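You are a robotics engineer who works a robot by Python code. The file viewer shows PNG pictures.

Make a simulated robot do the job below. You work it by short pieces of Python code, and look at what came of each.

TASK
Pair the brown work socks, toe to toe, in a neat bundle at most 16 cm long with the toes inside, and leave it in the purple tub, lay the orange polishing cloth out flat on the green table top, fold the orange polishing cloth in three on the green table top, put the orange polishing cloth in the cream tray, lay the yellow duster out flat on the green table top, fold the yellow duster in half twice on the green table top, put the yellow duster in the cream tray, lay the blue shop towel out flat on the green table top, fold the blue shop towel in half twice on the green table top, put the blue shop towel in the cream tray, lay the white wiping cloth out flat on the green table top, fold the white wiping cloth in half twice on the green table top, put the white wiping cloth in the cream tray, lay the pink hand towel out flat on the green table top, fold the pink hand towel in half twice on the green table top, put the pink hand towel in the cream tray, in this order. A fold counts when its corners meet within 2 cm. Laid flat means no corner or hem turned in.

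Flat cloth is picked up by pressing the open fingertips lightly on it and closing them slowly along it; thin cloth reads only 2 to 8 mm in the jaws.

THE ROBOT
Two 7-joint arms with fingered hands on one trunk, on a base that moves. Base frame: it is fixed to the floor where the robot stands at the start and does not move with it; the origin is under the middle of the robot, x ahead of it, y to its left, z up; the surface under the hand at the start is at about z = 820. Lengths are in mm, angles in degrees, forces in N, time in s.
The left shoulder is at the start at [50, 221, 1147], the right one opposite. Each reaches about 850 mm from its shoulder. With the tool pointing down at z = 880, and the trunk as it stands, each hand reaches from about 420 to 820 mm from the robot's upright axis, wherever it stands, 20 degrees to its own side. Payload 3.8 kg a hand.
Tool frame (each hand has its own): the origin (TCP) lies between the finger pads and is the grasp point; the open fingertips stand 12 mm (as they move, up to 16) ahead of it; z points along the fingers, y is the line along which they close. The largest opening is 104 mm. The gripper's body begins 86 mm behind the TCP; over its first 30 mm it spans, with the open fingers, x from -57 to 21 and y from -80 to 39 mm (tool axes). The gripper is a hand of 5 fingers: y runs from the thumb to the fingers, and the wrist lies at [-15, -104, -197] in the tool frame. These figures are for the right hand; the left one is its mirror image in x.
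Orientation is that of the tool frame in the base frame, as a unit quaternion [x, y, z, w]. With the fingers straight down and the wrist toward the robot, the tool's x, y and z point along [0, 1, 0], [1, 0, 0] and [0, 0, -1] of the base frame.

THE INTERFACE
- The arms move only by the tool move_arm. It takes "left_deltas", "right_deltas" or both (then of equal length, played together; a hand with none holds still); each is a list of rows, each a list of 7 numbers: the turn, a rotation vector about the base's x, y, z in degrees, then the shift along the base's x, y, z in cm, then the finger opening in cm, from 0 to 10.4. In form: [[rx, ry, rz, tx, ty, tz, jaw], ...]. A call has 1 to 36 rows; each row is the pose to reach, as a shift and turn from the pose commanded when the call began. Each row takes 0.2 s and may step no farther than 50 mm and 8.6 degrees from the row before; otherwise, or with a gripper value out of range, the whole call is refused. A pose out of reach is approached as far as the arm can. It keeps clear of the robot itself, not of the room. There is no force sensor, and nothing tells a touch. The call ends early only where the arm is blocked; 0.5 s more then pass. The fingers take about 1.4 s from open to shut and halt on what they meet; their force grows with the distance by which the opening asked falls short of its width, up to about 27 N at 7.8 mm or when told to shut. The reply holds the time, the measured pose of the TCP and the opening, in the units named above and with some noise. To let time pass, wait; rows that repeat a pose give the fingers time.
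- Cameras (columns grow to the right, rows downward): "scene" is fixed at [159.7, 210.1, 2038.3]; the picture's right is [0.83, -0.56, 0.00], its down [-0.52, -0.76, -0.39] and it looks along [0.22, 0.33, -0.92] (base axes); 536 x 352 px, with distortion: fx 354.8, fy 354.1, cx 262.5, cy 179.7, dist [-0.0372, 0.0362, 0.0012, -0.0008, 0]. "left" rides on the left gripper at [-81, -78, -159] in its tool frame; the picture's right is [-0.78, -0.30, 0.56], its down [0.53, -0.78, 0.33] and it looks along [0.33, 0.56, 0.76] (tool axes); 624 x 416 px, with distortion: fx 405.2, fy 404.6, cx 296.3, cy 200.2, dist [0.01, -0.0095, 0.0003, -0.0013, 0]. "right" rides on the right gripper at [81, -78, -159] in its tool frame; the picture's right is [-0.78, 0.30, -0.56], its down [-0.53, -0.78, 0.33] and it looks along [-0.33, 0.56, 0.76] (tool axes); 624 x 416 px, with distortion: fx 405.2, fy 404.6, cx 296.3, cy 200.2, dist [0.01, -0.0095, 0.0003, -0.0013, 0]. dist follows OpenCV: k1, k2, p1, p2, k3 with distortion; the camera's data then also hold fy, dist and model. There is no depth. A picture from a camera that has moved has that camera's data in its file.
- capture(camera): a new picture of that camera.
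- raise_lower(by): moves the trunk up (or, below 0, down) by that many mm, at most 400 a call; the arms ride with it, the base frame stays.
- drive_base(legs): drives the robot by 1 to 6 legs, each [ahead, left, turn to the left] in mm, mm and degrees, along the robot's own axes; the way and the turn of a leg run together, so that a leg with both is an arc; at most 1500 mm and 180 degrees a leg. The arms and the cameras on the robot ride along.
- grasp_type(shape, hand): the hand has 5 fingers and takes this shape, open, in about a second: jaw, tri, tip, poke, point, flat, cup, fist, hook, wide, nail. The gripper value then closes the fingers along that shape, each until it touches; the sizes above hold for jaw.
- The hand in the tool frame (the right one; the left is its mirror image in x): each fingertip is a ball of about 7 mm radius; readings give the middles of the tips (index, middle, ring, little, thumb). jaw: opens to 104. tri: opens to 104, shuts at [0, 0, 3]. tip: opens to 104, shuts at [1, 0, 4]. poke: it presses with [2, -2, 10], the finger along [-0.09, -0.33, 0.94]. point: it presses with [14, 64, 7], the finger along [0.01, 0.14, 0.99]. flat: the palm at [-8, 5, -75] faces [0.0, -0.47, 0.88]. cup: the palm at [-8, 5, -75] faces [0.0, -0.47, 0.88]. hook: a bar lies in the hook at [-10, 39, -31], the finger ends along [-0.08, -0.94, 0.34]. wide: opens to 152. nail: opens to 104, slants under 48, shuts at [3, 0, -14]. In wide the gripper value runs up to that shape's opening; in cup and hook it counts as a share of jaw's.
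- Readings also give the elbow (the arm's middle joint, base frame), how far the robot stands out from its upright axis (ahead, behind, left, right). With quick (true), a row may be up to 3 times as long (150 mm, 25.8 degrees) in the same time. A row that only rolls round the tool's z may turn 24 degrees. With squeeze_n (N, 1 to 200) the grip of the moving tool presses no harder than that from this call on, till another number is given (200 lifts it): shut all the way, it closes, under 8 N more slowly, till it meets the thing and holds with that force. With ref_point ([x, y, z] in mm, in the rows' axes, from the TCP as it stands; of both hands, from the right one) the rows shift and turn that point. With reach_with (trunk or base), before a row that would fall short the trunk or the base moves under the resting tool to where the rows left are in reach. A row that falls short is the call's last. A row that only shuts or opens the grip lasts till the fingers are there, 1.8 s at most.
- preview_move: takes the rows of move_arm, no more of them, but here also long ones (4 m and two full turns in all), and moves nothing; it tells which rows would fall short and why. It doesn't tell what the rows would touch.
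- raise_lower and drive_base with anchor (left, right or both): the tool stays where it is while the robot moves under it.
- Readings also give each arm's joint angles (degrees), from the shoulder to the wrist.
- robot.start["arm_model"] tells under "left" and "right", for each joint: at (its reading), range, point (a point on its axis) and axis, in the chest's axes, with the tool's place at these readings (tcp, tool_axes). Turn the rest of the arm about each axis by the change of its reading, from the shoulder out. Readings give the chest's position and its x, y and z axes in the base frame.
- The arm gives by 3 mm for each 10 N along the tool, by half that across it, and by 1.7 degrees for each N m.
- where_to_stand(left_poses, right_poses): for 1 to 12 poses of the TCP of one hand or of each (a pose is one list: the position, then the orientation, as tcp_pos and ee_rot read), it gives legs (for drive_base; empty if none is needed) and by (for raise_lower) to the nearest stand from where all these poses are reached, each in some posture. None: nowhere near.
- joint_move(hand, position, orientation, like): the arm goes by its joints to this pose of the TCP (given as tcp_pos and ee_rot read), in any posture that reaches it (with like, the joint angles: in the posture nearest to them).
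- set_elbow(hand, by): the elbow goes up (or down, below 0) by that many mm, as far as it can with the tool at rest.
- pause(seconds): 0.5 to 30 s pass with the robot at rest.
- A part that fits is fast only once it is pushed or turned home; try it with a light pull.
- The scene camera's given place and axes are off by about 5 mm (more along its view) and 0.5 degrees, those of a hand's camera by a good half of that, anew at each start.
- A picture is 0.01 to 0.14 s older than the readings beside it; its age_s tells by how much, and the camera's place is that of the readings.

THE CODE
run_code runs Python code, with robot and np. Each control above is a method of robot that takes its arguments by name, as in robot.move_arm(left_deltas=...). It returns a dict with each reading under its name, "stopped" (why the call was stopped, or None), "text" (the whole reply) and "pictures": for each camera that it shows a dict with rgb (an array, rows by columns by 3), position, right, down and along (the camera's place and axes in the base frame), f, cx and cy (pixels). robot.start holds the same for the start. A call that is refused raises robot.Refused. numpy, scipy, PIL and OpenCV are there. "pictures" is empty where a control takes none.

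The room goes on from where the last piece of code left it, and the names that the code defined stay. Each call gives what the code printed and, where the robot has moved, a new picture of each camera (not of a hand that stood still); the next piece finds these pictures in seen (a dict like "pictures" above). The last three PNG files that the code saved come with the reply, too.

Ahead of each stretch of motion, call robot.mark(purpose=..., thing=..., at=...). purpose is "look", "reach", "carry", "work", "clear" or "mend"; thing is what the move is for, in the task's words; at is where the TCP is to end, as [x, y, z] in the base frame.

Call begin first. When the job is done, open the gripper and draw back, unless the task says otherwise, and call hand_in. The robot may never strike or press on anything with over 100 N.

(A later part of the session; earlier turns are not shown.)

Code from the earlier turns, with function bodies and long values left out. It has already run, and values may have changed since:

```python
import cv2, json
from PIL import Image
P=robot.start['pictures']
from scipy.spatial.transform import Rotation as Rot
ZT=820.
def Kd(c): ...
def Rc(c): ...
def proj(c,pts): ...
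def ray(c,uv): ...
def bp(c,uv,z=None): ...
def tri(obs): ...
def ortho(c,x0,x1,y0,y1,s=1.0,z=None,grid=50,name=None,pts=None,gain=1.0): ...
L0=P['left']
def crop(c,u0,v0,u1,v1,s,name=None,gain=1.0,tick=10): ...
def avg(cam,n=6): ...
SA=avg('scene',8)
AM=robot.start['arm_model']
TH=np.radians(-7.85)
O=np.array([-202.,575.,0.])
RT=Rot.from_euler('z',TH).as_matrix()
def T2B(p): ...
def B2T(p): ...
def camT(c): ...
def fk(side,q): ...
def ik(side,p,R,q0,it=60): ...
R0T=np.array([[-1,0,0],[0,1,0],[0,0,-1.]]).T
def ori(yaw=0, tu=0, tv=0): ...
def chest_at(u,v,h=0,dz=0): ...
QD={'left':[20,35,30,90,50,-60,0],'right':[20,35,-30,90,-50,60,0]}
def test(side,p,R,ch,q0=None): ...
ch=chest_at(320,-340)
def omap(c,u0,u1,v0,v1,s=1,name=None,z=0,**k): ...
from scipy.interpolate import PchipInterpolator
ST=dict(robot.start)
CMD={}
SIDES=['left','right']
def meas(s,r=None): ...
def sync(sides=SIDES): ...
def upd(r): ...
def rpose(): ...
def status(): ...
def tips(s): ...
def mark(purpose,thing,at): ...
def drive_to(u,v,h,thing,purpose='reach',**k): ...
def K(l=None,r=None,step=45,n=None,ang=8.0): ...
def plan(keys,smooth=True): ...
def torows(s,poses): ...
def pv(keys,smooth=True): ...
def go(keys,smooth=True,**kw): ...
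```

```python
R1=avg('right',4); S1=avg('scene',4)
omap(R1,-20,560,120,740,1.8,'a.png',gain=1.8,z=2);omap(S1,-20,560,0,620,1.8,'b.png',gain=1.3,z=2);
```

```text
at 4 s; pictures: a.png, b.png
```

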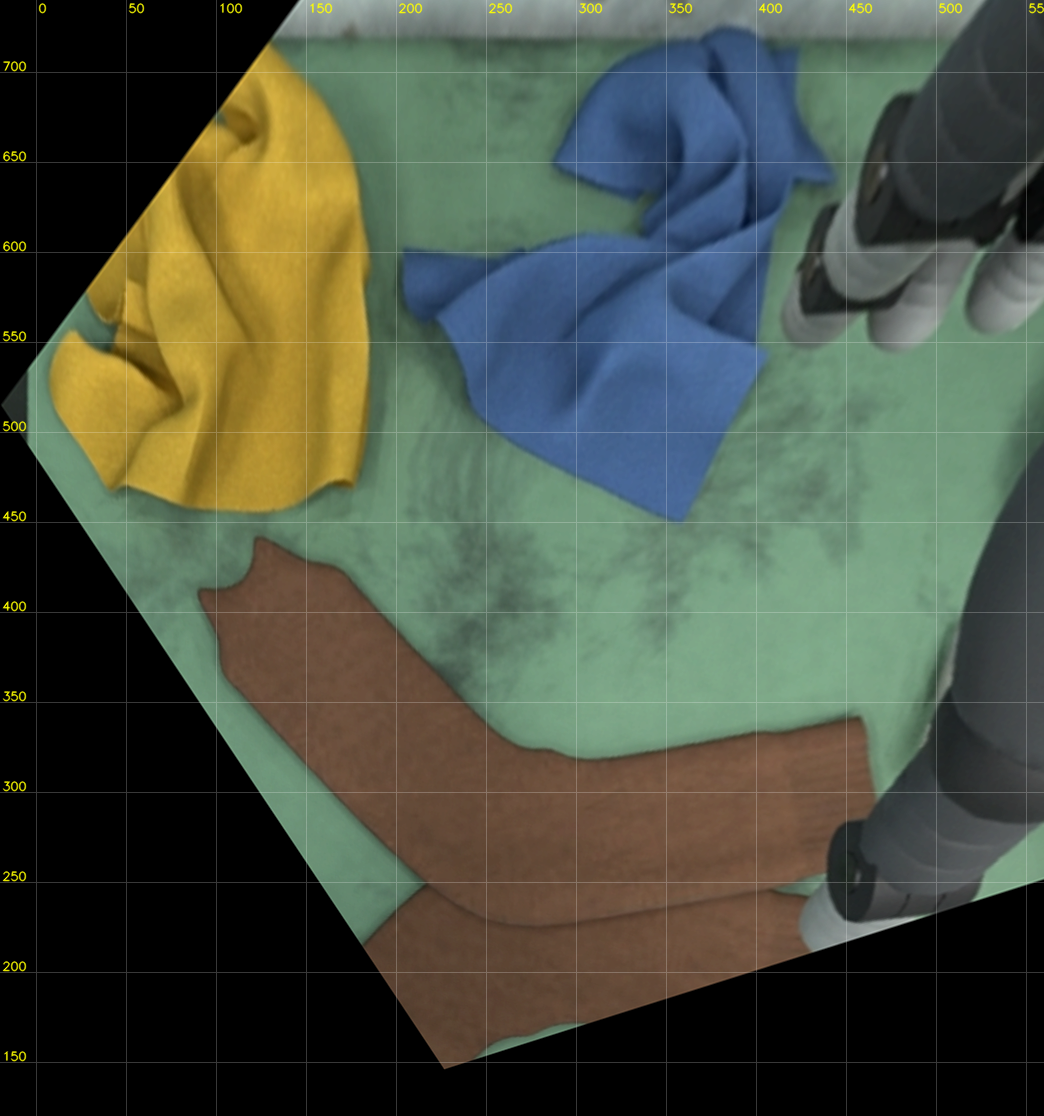

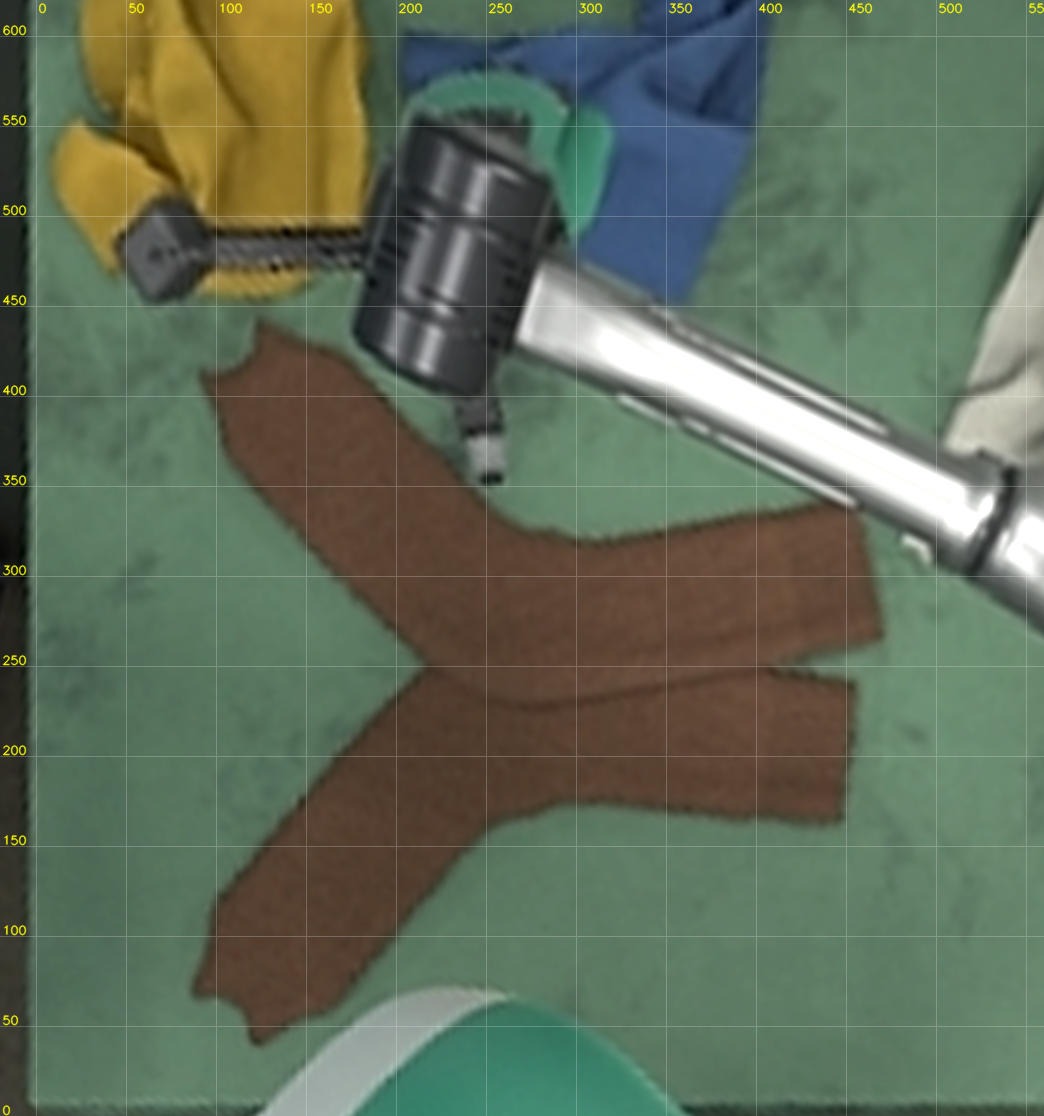

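```python
def chest_now(): return B2T(ST['chest position']), RT.T@np.array(ST['chest axes']).T
def tq(s,p,R,q0=None): return test(s,p,R,chest_now(),ST[s+'_joint angles'] if q0 is None else q0)
print(tq('right',(425,327,15),ori(98)))
print(tq('right',(425,327,15),ori(98,0,-20)))
print(tq('right',(420,175,20),ori(85,0,35)))
print(tq('right',(425,327,15),ori(0)))
print(tq('left',(141,408,15),ori(-30)))
print(tq('left',(141,75,15),ori(30,0,30)))
pv([K(l=((100,330,150),ori(-25),41),r=((420,300,150),ori(80),41)),K(l=((141,405,40),ori(-30)),r=((425,327,40),ori(98)))]);
print(robot.where_to_stand(left_poses=[list(T2B((141,480,15)))+list(Rot.from_matrix(RT@ori(-90)).as_quat())])['text'])
```

```text
(array([  80.,   12.,  -61.,   28.,  -83.,   83., -171.]), np.float64(60.0), np.float64(98.1), array([564.,  39., 252.]))
(array([  91.,  -10.,  -62.,    3.,  -83.,   96., -171.]), np.float64(182.5), np.float64(87.7), array([450.,  42., 306.]))
(array([ 115.,   59., -136.,  125., -152.,   15., -168.]), np.float64(0.0), np.float64(0.0), array([767., -80., 354.]))
(array([  93.,   36., -102.,   89., -129.,   56., -112.]), np.float64(0.0), np.float64(0.0), array([675.,   8., 298.]))
(array([ 65.,  24., -44.,  58.,  55., -60., -12.]), np.float64(0.0), np.float64(0.0), array([-13.,   9., 194.]))
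(array([-30.,  16., -27., 143., -56., -63.,  73.]), np.float64(10.2), np.float64(1.3), array([  14., -388.,   86.]))
rows 15 | left hand would fall short: row 15 (row 15: joint 1, 2 at its end (1 is at the shoulder); short by 36.0 mm and 1.0 degrees; another posture of the arm reaches the last pose; with reach_with the robot looks for a place from which the rows are in reach)
right hand would fall short: row 7, 8, 9, 10, 11, 12, 13, 14, 15 (row 7: joint 7 at its end (1 is at the shoulder); short by 17.0 mm and 6.0 degrees; another posture of the arm reaches the last pose; with reach_with the robot looks for a place from which the rows are in reach)
left fingertips at the last pose, as now bent (base frame): [[34.0, 999.0, 857.0], [21.0, 1010.0, 856.0], [8.0, 1021.0, 860.0], [-6.0, 1028.0, 879.0], [-43.0, 910.0, 858.0]]
right fingertips at the last pose, as now bent (base frame): [[206.0, 835.0, 858.0], [205.0, 852.0, 857.0], [205.0, 869.0, 861.0], [206.0, 884.0, 880.0], [323.0, 841.0, 858.0]]
legs: [[225.0, 0.0, 0.0]]
by: -100.0
at 4 s; pictures: scene
```

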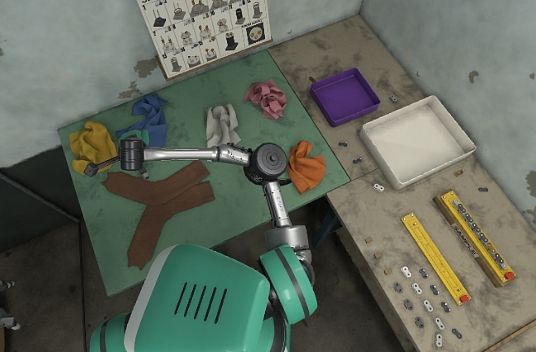

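```python
rng=np.random.default_rng(0)
def allsol(s,p,R,ch=None,n=25):
    ch=ch or chest_now(); rg=np.array(AM[s]['range']); out=[]
    for i in range(n):
        q,e,a,el=test(s,p,R,ch,rng.uniform(rg[:,0]*.8,rg[:,1]*.8))
        if e<1 and a<1: out.append(np.r_[q,el])
    out=np.array(out)
    return out[np.lexsort((out[:,9],np.sign(out[:,5])))] if len(out) else out
np.set_printoptions(suppress=True,linewidth=200)
print(allsol('right',(460,250,15),ori(0)))
print(allsol('left',(140,250,15),ori(0)))
```

```text
[[  25.    8.  -14.  110.    3.  -88.   15.  557. -133.   56.]
 [  24.    7.  -13.  110.    2.  -88.   14.  555. -133.   56.]
 [  26.   12.  -17.  110.    6.  -87.   19.  579. -128.   62.]
 [  35.   30.  -32.  110.   19.  -83.   37.  660. -105.  106.]
 [  63.   49.  -68.  110.   36.  -71.   60.  728.  -65.  213.]
 [  81.   51.  -89.  110.   41.  -65.   69.  736.  -48.  267.]
 [ -58.  142.   42.  110.   50.  -44.   93.  690.  -13.  405.]
 [ -58.  142.   41.  110.   51.  -44.   93.  690.  -13.  405.]
 [  81.   51.  -89.  110. -139.   65. -111.  736.  -48.  266.]
 [ -57.  143.   40.  110. -129.   43.  -86.  686.  -12.  410.]]
[[  27.   21.  -20.  111.   12.  -86.   26.  -13. -120.   74.]
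 [  27.   21.  -20.  111.   12.  -86.   26.  -14. -120.   75.]
 [  28.   25.  -23.  111.   15.  -85.   30.  -31. -115.   84.]
 [  46.   46.  -49.  111.   30.  -77.   51. -110.  -81.  167.]
 [  50.   48.  -53.  111.   32.  -75.   54. -116.  -76.  180.]
 [  70.   54.  -77.  111.   38.  -68.   65. -134.  -56.  241.]
 [  73.   54.  -80.  111.   39.  -67.   66. -135.  -54.  248.]
 [  76.   54.  -84.  111.   40.  -66.   67. -136.  -51.  256.]
 [  82.   54.  -91.  111.   41.  -64.   70. -136.  -46.  274.]
 [  84.   54.  -93.  111.   42.  -63.   71. -136.  -44.  278.]
 [ -56.  140.   39.  111.   49.  -44.   94.  -89.  -10.  408.]
 [ -56.  140.   39.  111.   49.  -44.   94.  -89.  -10.  408.]
 [  22.  -22.    7.  111.  162.   84.  167.  189. -144.   70.]
 [  22.  -22.    7.  111.  162.   84.  167.  189. -144.   70.]
 [  94.   53. -105.  111. -136.   60. -105. -133.  -36.  306.]
 [ 116.   46. -131.  111. -132.   49.  -92. -109.  -18.  376.]
 [ -55.  141.   38.  111. -130.   43.  -85.  -85.  -10.  413.]]
at 4 s; pictures: none, as the robot has not moved
```

```python
def jmove(s,p,R,like=None):
    kw={} if like is None else dict(like=[float(x) for x in like])
    r=upd(robot.joint_move(hand=s,position=[float(x) for x in T2B(p)],orientation=[float(x) for x in Rot.from_matrix(RT@R).as_quat()],**kw))
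    sync([s])
    if np.linalg.norm(CMD[s][0]-np.array(p))<3: CMD[s][0]=np.array(p,float);CMD[s][1]=R
    return r
def shape(s,sh):
    r=upd(robot.grasp_type(shape=sh,hand=s)); CMD[s][2]=152. if sh=='wide' else 104.; return r
QN=[45,35,-40,100,30,-80,20]
qr=tq('right',(428,315,120),ori(98),QN); ql=tq('left',(141,385,120),ori(-30),QN); print(qr,ql)
mark('reach','brown work socks',(428,315,120))
shape('right','tri'); jmove('right',(428,315,120),ori(98),qr[0])
mark('reach','brown work socks',(141,385,120))
shape('left','tri'); jmove('left',(141,385,120),ori(-30),ql[0])
status(); print(ST['left_fingertips'],ST['right_fingertips'])
```

```text
(array([ 84.,  23., -58.,  50.,  99., -91., -74.]), np.float64(0.0), np.float64(0.0), array([618.,  31., 272.])) (array([ 71.,  30., -44.,  72.,  58., -72.,  -3.]), np.float64(0.0), np.float64(0.0), array([-44.,   9., 225.]))
t 14.1 robot uvh [ 303.5 -288.    -0.9] chest [ 302. -278.  332.] pitch 8.1 out [747.0, 370.0, 426.0, 384.0]
left [141.3 385.2 118.9] err [ 0.3  0.2 -1.1] 0.1 open 102.1 tri q [ 70.  29. -42.  72.  57. -73.  -4.] elb [-40.   9. 221.]
right [428.2 314.5 119.5] err [ 0.2 -0.5 -0.5] 0.1 open 102.3 tri q [ 82.  22. -54.  51.  95. -93. -74.] elb [612.  31. 263.]
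[[-8.2, 57.4, 2.8], [8.7, 58.4, 4.1], [24.9, -6.7, -54.7], [37.3, -9.4, -62.4], [0.2, -59.3, 2.1]] [[8.1, 57.6, 3.2], [-9.2, 59.2, 3.7], [-25.4, -6.6, -56.1], [-36.4, -8.3, -60.6], [-0.9, -60.2, 2.1]]
at 14 s; pictures: scene, right, left
```

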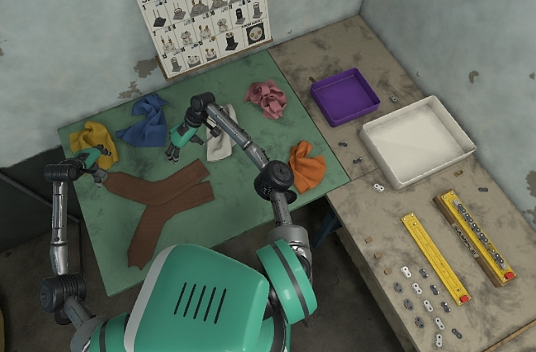

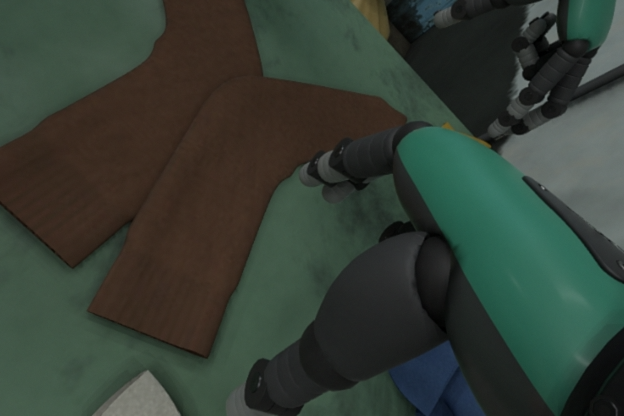

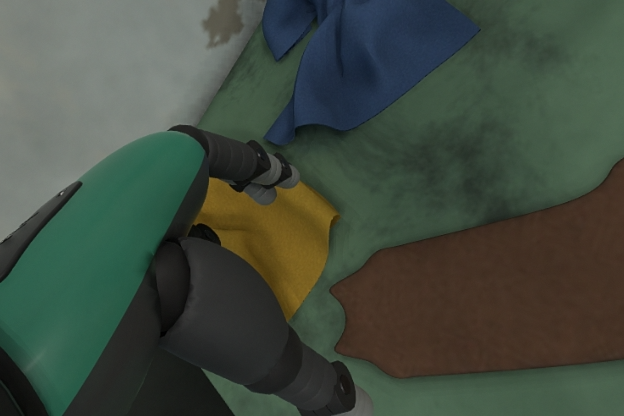

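```python
R2=avg('right',4);L2=avg('left',4)
crop(R2,0,180,260,400,4,'a.png',gain=2.2,tick=20)
A=omap(R2,150,520,130,400,2.5,gain=2,z=2);Bm=omap(L2,50,420,330,620,2.5,gain=2,z=2)
Image.fromarray(np.vstack([Bm,A])).save('b.png')
print(tri([(camT(R2),(207.5,357)),(camT(R1),(281.5,316))]))
print(tri([(camT(L2),(330,291)),(camT(R1),(82,115))]),tri([(camT(L2),(335,349)),(camT(R1),(38,115))]),tri([(camT(L2),(480,30)),(camT(R1),(250,212))]))
```

```text
(array([452.58232683, 336.98289241,  11.86800559]), [0.6, 0.6])
(array([ 293.3238511 , -102.93213773,  945.85130624]), [2.7, 2.7]) (array([109.61789166, 374.40901449,  73.58065951]), [1.5, 1.5]) (array([362.98512455, 453.2373866 ,  -7.66687246]), [3.0, 3.0])
at 14 s; pictures: a.png, b.png
```

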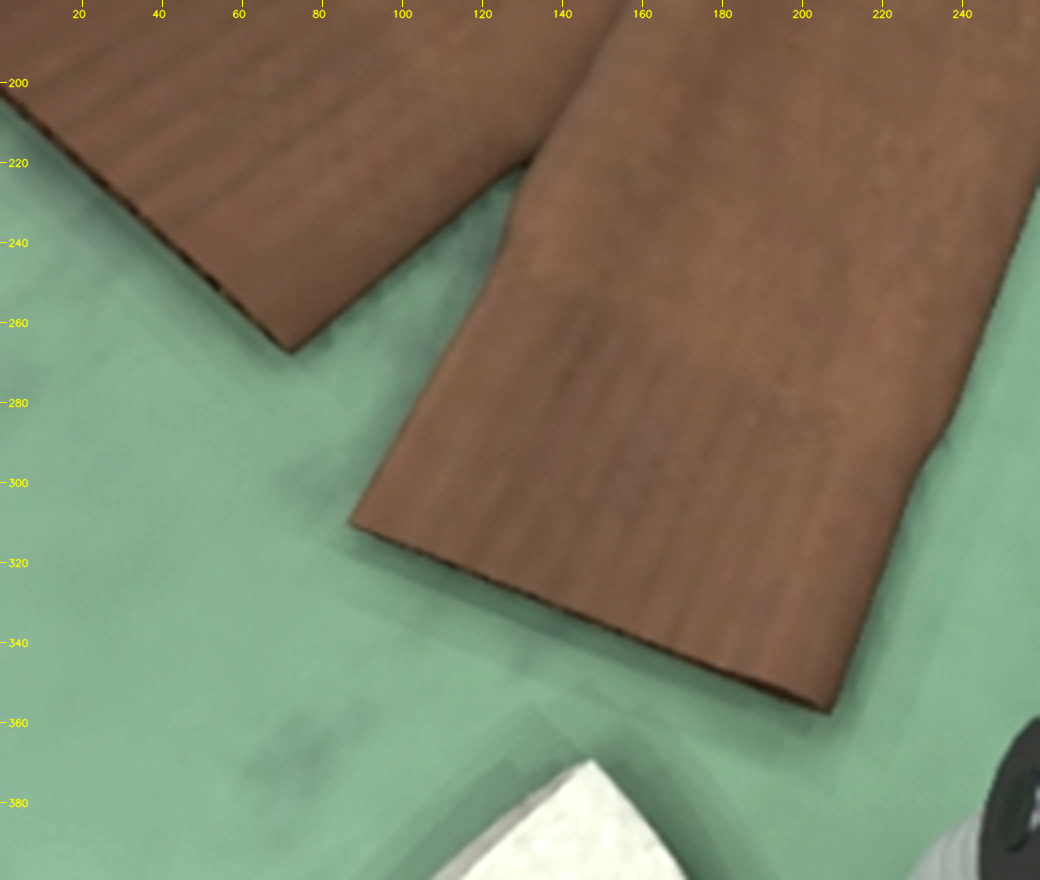

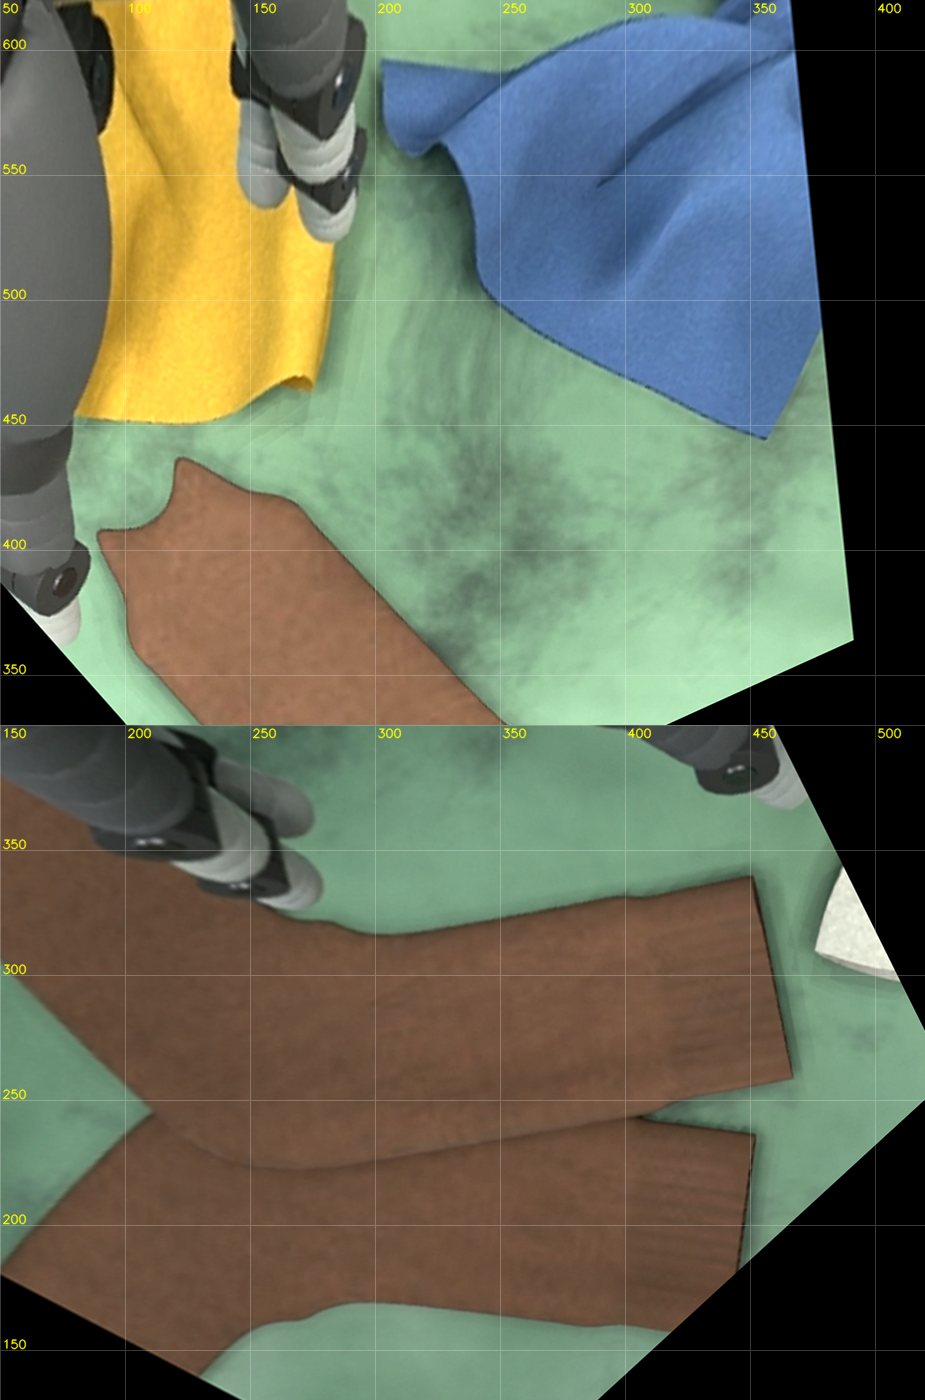

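```python
mark('reach','brown work socks',(420,321,18))
go([K(l=((139,402,26),ori(-30),42),r=((419,321,26),ori(98),42),step=25)])
status()
for s in SIDES: print(s,ST[s+'_fingertips'],'\n',tips(s).round(1))
```

```text
t 15.6 robot uvh [ 303.5 -288.    -0.9] chest [ 303. -278.  332.] pitch 8.1 out [752.0, 370.0, 405.0, 360.0]
left [138.6 401.9  25.2] err [-0.4 -0.1 -0.8] 0.3 open 42.6 tri q [ 64.  25. -43.  61.  55. -62. -11.] elb [-21.   6. 192.]
right [418.9 320.2  25.1] err [-0.1 -0.8 -0.9] 0.1 open 42.4 tri q [ 75.  17. -54.  42.  91. -86. -82.] elb [589.  29. 233.]
left [[-9.0, 27.3, 3.7], [9.8, 27.4, 2.9], [25.3, -7.0, -55.9], [35.9, -7.7, -63.1], [-0.1, -27.9, 3.3]] 
 [[160.1 420.9  21.5]
 [143.9 430.5  22.2]
 [113.  408.7  81. ]
 [103.5 413.5  88.1]
 [124.7 377.7  21.9]]
right [[7.7, 25.8, 4.0], [-8.5, 26.7, 2.3], [-25.4, -6.6, -56.1], [-36.4, -8.2, -62.5], [0.1, -27.6, 3.1]] 
 [[394.4 309.   21.1]
 [391.3 324.9  22.8]
 [421.8 346.3  81.2]
 [421.9 357.5  87.6]
 [446.2 323.9  22. ]]
at 16 s; pictures: scene, right, left
```

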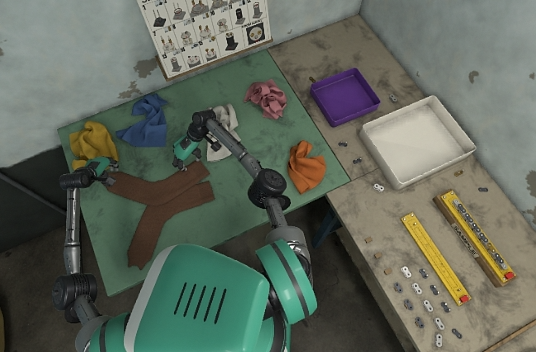

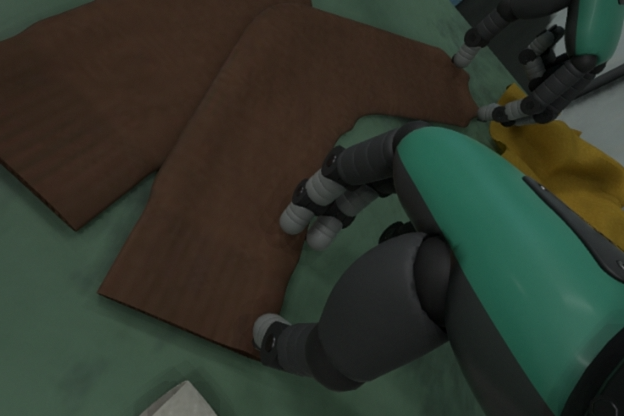

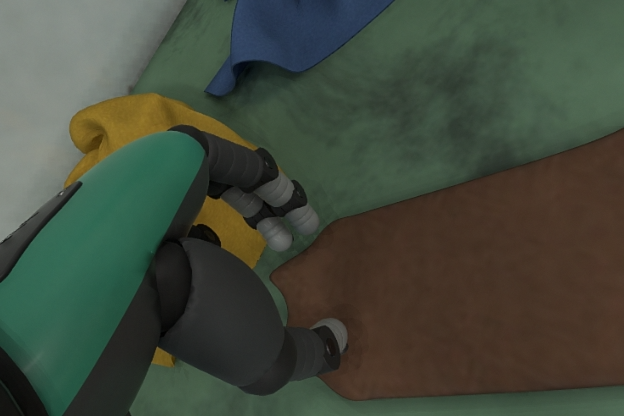

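```python
for z in (15,12):
    go([K(l=((139,402,z),),r=((419,321,z),),step=6)])
    for s in SIDES: print(z,s,(meas(s)[0]-CMD[s][0]).round(1),ST[s+'_opening'],np.array(ST[s+'_fingertips'])[[0,1,4]].tolist(),tips(s)[[0,1,4],2].round(1))
```

```text
15 left [-0.   1.7  0.5] 42.8 [[-9.0, 27.2, 4.6], [9.4, 27.7, 3.9], [0.1, -28.7, 3.2]] [10.8 11.5 12.4]
15 right [ 0.2 -1.4  0. ] 42.6 [[8.7, 28.1, 3.9], [-9.0, 28.2, 4.6], [0.0, -28.3, 2.8]] [11.1 10.3 12.2]
12 left [0.2 0.1 1.9] 42.7 [[-9.0, 27.2, 4.6], [9.4, 27.7, 3.9], [0.1, -28.7, 3.2]] [ 9.3  9.9 10.7]
12 right [ 0.6 -0.9  1.9] 42.6 [[8.7, 28.1, 3.9], [-9.0, 28.2, 4.6], [0.0, -28.3, 2.8]] [10.1  9.3 11.1]
at 17 s; pictures: scene, right, left
```

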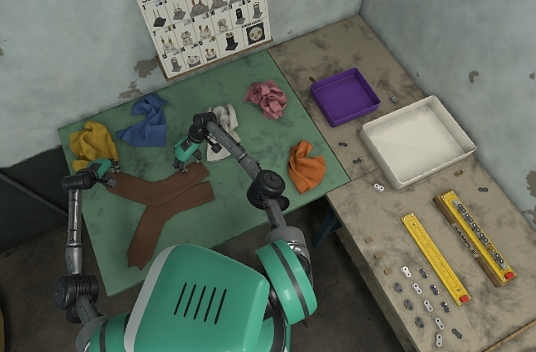

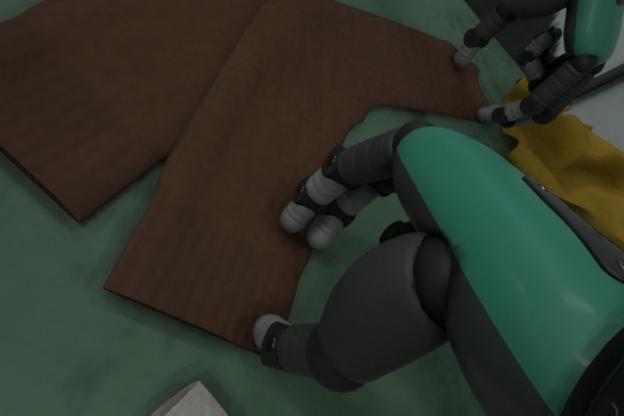

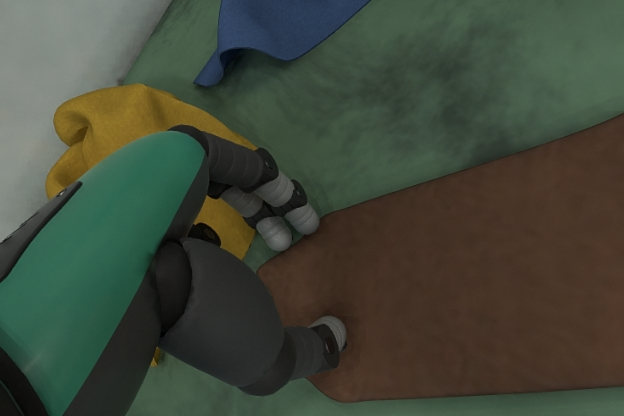

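```python
go([K(l=((139,402,12.5),None,0),r=((419,321,12.5),None,0),n=8),K(n=2,l=(None,),r=(None,))])
status()
for s in SIDES: print(s,np.array(ST[s+'_fingertips'])[[0,1,4]].tolist(),tips(s)[[0,1,4],2].round(1))
def look(g=2.0,name='h.png',box=(170,130,450,400),s=2.6):
    ims=[crop(robot.capture(camera=c)['pictures'][c],*box,s,gain=g,tick=0) for c in SIDES]
    Image.fromarray(np.hstack(ims)).save(name)
look()
```

```text
t 20.0 robot uvh [ 303.5 -288.    -0.9] chest [ 302. -279.  332.] pitch 8.1 out [740.0, 370.0, 402.0, 355.0]
left [139.3 401.9  14.2] err [ 0.3 -0.1  1.7] 0.3 open 5.2 tri q [ 63.  25. -43.  60.  55. -61. -11.] elb [-18.   8. 188.]
right [419.7 319.8  13.5] err [ 0.7 -1.2  1. ] 0.1 open 0.7 tri q [ 75.  16. -54.  40.  91. -85. -84.] elb [589.  29. 227.]
left [[-5.7, 10.0, 4.0], [12.0, 1.0, -0.6], [-2.6, -3.6, -0.2]] [10.2 14.7 14.4]
right [[3.4, 6.9, 2.3], [-9.7, -7.0, -4.6], [-1.4, 4.5, -1.6]] [11.2 18.1 15.1]
at 21 s; pictures: scene, right, left, h.png
```

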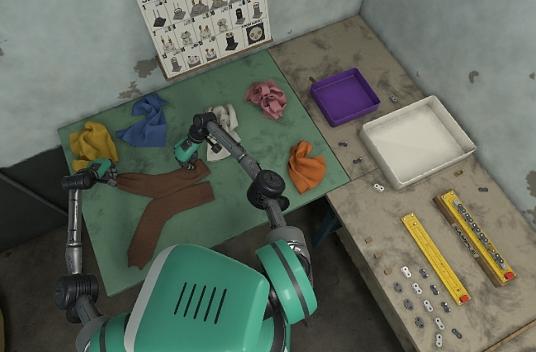

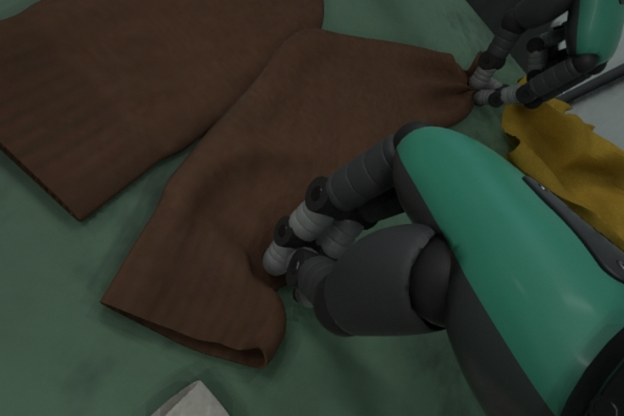

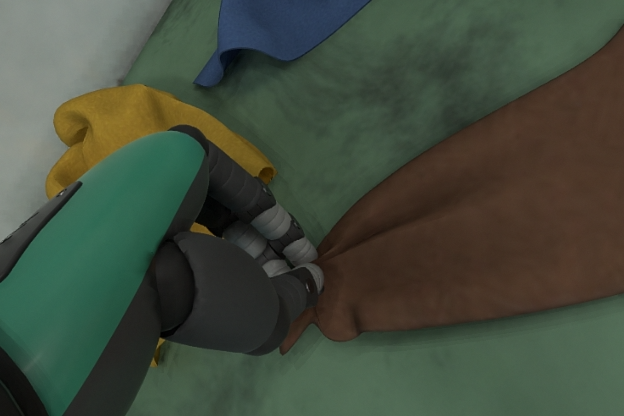

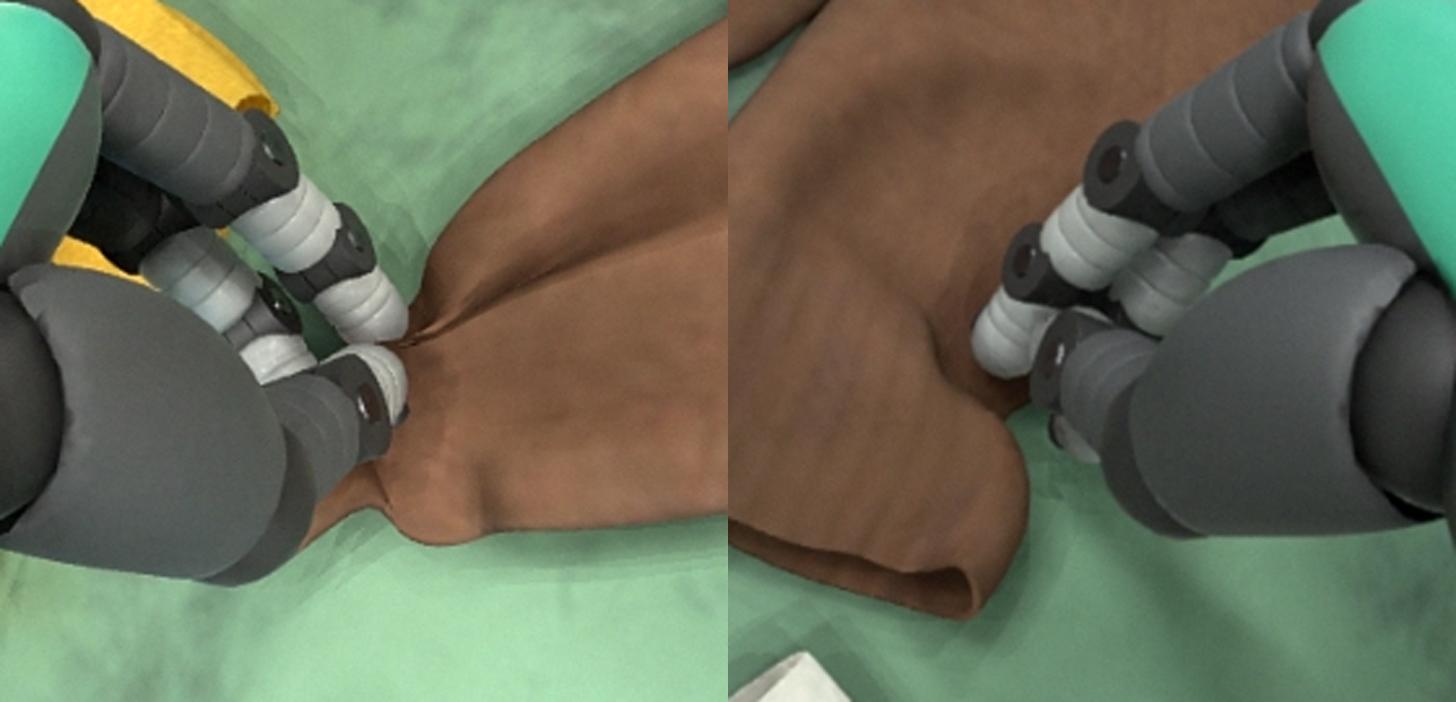

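```python
R3=avg('right',3)
omap(R3,200,520,130,400,3,'a.png',gain=2,z=5);
```

```text
at 21 s; pictures: a.png
```

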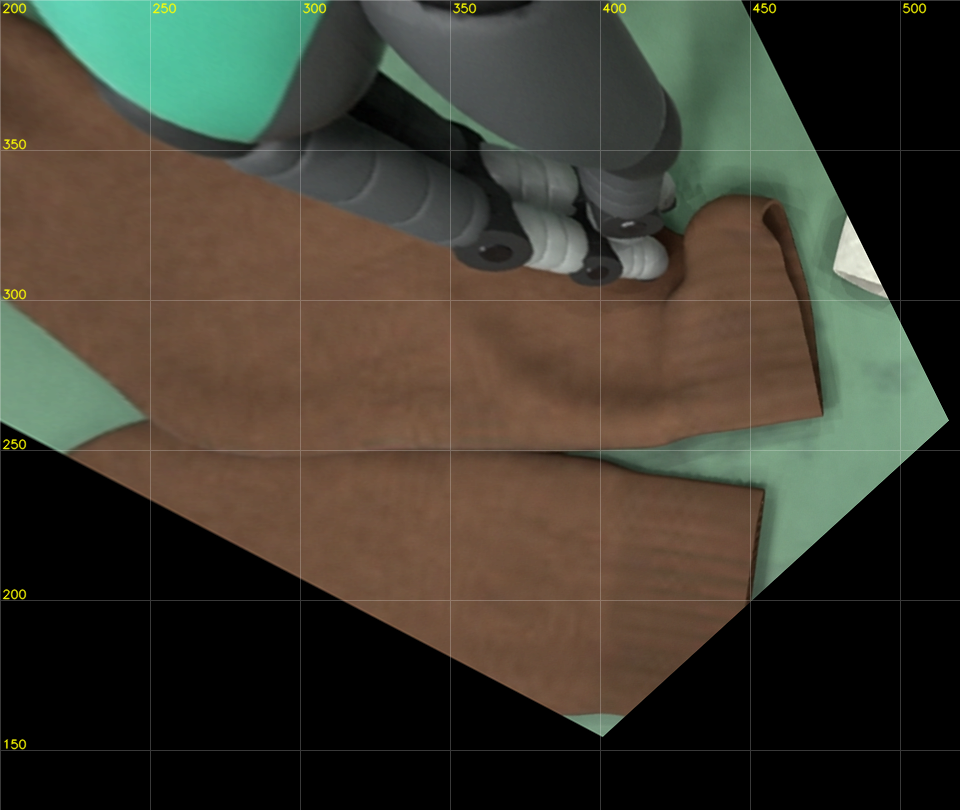

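```python
mark('mend','brown work socks',(432,312,40))
go([K(l=((140,400,25),),r=((419,321,35),None,5),step=12),K(l=((146,394,50),),r=((432,312,45),ori(8,0,0),46),step=25)])
status()
for s in SIDES: print(s,np.array(ST[s+'_fingertips'])[[0,1,4]].tolist(),tips(s)[[0,1,4]].round(1).tolist())
look()
omap(avg('right',2),200,520,180,420,3,'a.png',gain=2,z=5,pts=tips('right')[[0,1,4]]);
```

```text
t 24.1 robot uvh [ 303.6 -288.    -0.9] chest [ 302. -278.  331.] pitch 8.1 out [733.0, 370.0, 414.0, 457.0]
left [145.4 393.7  49.7] err [-0.6 -0.3 -0.3] 0.3 open 5.9 tri q [ 66.  27. -44.  66.  56. -65.  -7.] elb [-30.   6. 197.]
right [433.2 312.6  44.1] err [ 1.2  0.6 -0.9] 0.3 open 44.0 tri q [ 65.  38. -61.  95.  41. -71.  42.] elb [687. -29. 207.]
left [[-1.3, 11.7, 4.1], [11.3, 0.2, -1.0], [-1.1, -2.6, 0.8]] [[152.4, 403.2, 45.6], [135.7, 399.6, 50.7], [145.0, 390.9, 48.9]]
right [[8.3, 29.8, 3.3], [-8.2, 29.9, 4.4], [-1.1, -31.1, 3.1]] [[420.9, 341.0, 40.8], [437.3, 343.3, 39.7], [438.4, 281.9, 41.0]]
at 24 s; pictures: scene, right, left, h.png, a.png
```

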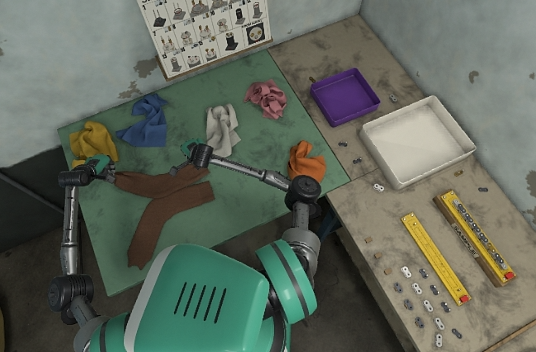

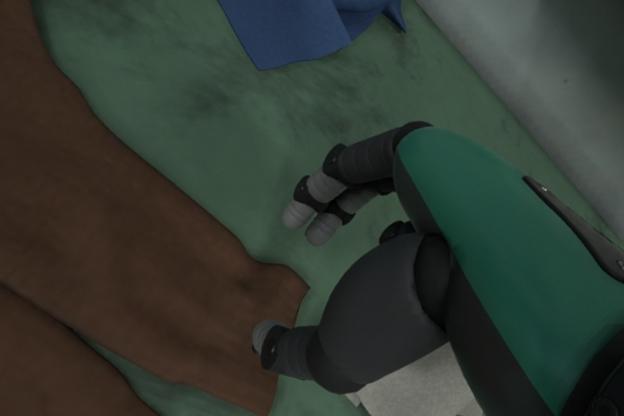

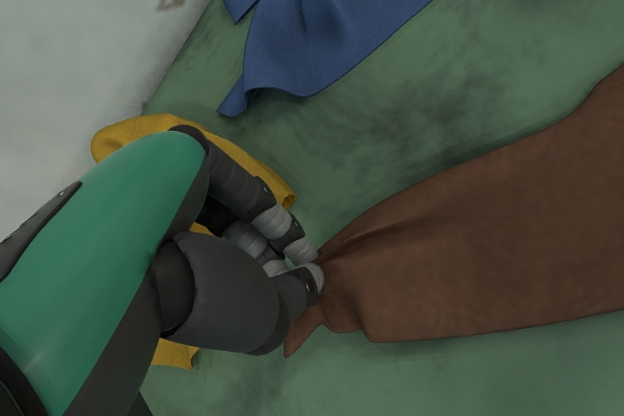

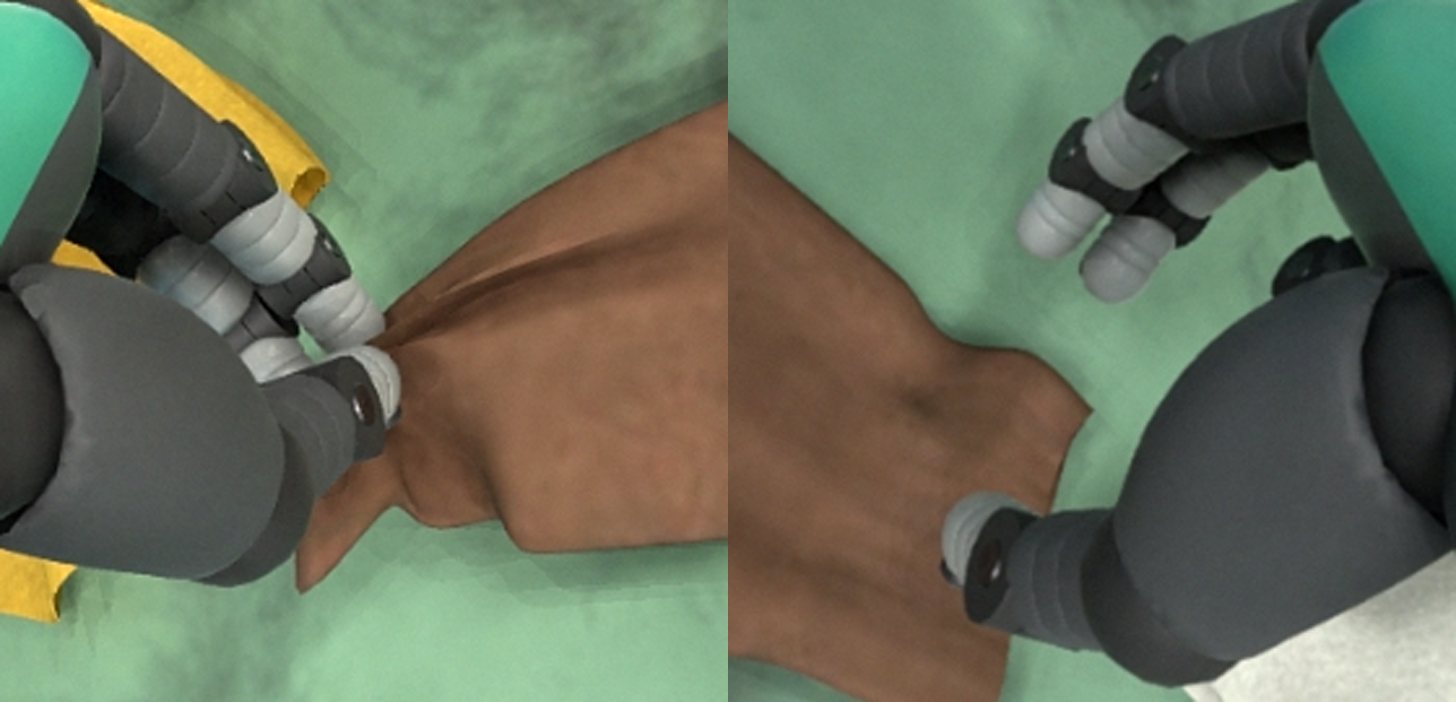

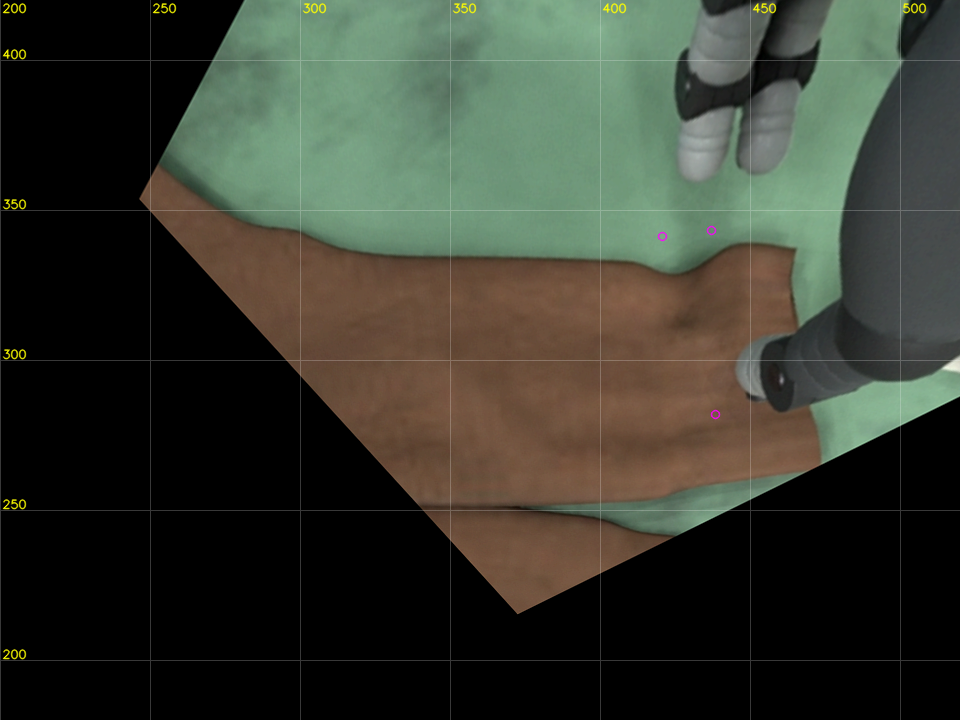

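```python
go([K(r=((439,313,20),ori(5)),step=15),K(r=((439,313,11.5),),step=5),K(r=((439,313,11),None,0),n=9),K(n=1,r=(None,))])
status()
for s in SIDES: print(s,np.array(ST[s+'_fingertips'])[[0,1,4]].tolist(),tips(s)[[0,1,4]].round(1).tolist())
look()
```

```text
t 27.8 robot uvh [ 303.6 -288.    -0.9] chest [ 303. -278.  332.] pitch 8.1 out [733.0, 370.0, 414.0, 455.0]
left [145.5 393.5  49.8] err [-0.5 -0.5 -0.2] 0.3 open 5.9 tri q [ 66.  27. -44.  66.  56. -65.  -7.] elb [-30.   6. 197.]
right [440.  314.9  12.2] err [1.  1.9 1.2] 0.3 open 5.4 tri q [ 62.  37. -62.  93.  37. -68.  45.] elb [682. -34. 191.]
left [[-1.3, 11.7, 4.1], [11.3, 0.2, -1.0], [-1.1, -2.6, 0.8]] [[152.5, 402.9, 45.7], [135.9, 399.3, 50.8], [145.2, 390.7, 49.0]]
right [[10.5, 8.5, 3.2], [-12.3, 3.3, 0.9], [1.7, -3.5, 0.3]] [[428.8, 322.5, 9.0], [452.0, 319.3, 11.3], [438.6, 311.3, 11.9]]
at 28 s; pictures: scene, right, h.png
```

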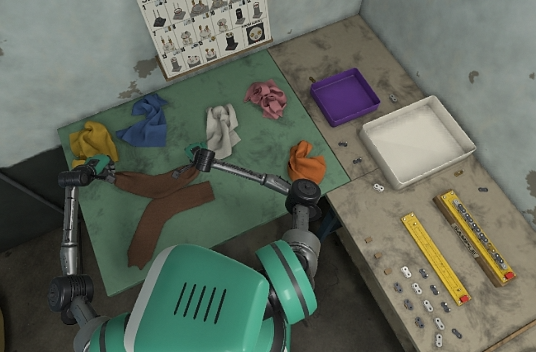

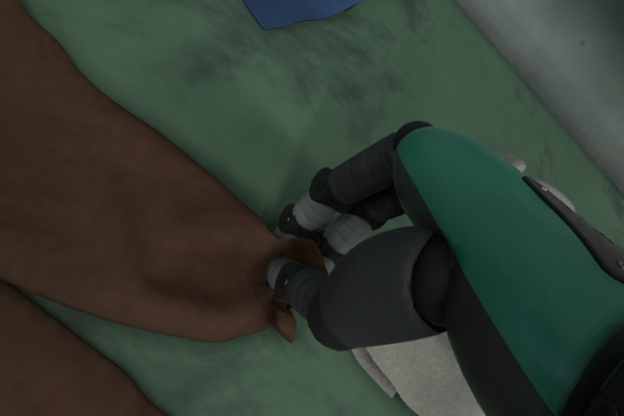

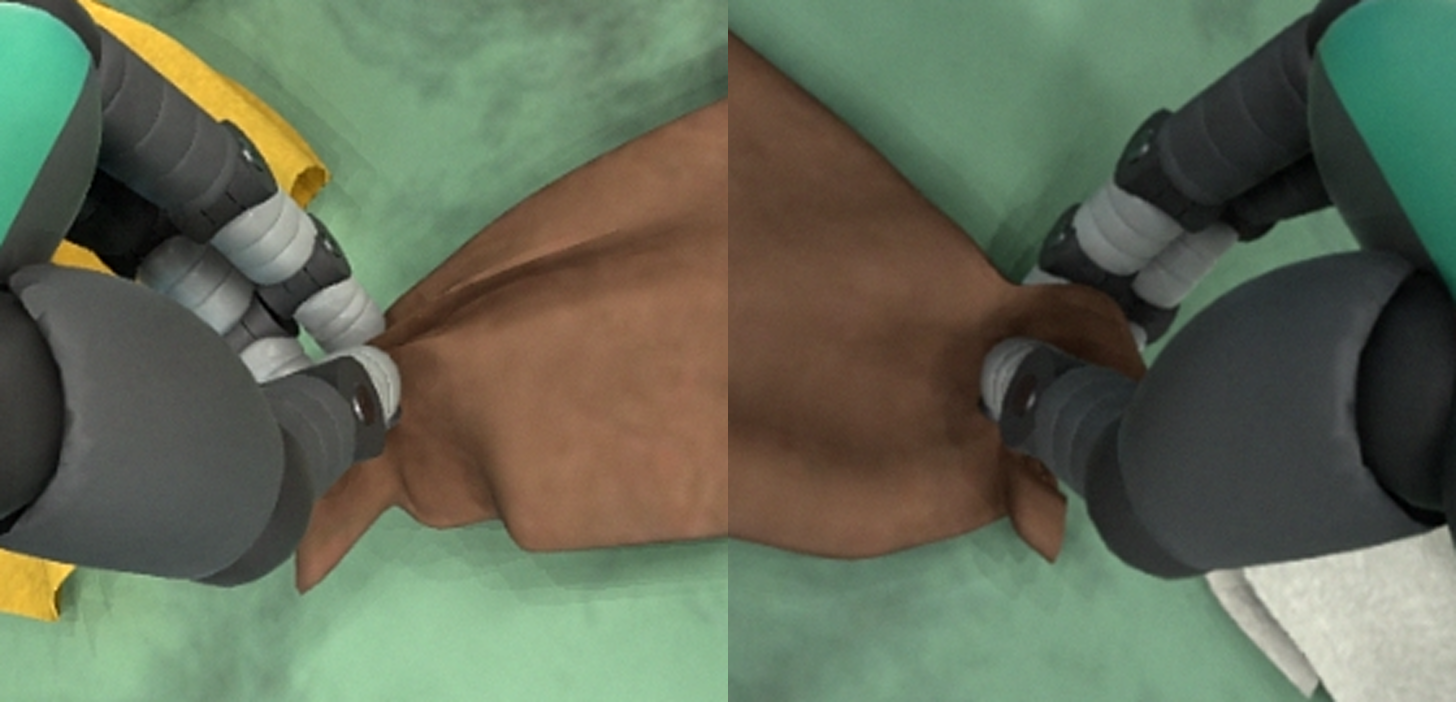

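```python
mark('work','brown work socks',(428,250,80))
keys=[K(l=((143,355,120),ori(-20)),r=((436,298,55),ori(3)),step=30),K(l=((140,240,175),ori(0,0,5)),r=((428,248,80),ori(0,0,15)),step=35)]
pv(keys+[K(l=((137,120,110),ori(12,0,10)),r=((422,205,55),ori(-3,0,30))),K(l=((136,72,25),ori(20,0,12)),r=((418,185,25),ori(-5,0,35)))])
go(keys); status()
def sc(name='s.png',box=(50,60,340,310),s=4):
    c=avg('scene',3); crop(c,*box,s,name,gain=1.3,tick=20); return c
sc();
```

```text
rows 14 | left hand would fall short: row 11, 12, 13, 14 (row 11: joint 4 at its end (1 is at the shoulder); short by 30.0 mm and 3.0 degrees; the last pose is in reach with the trunk moved by 50.0 mm; with reach_with the robot looks for a place from which the rows are in reach)
left fingertips at the last pose, as now bent (base frame): [[-59.0, 639.0, 843.0], [-69.0, 625.0, 845.0], [-83.0, 604.0, 907.0], [-94.0, 600.0, 911.0], [-56.0, 626.0, 845.0]]
right fingertips at the last pose, as now bent (base frame): [[225.0, 714.0, 848.0], [246.0, 702.0, 845.0], [256.0, 656.0, 895.0], [267.0, 649.0, 897.0], [231.0, 701.0, 843.0]]
t 31.0 robot uvh [ 303.5 -288.    -0.9] chest [ 303. -277.  330.] pitch 8.2 out [574.0, 370.0, 494.0, 490.0]
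left [139.5 240.8 174.4] err [-0.5  0.8 -0.6] 0.2 open 5.5 tri q [ 58.  46. -38. 121.  40. -95.  49.] elb [-111.  -50.  205.]
right [427.2 248.6  79. ] err [-0.8  0.6 -1. ] 0.1 open 0.0 tri q [ 57.  47. -61. 122.  19. -77.  65.] elb [723. -71. 197.]
at 32 s; pictures: scene, right, left, s.png
```

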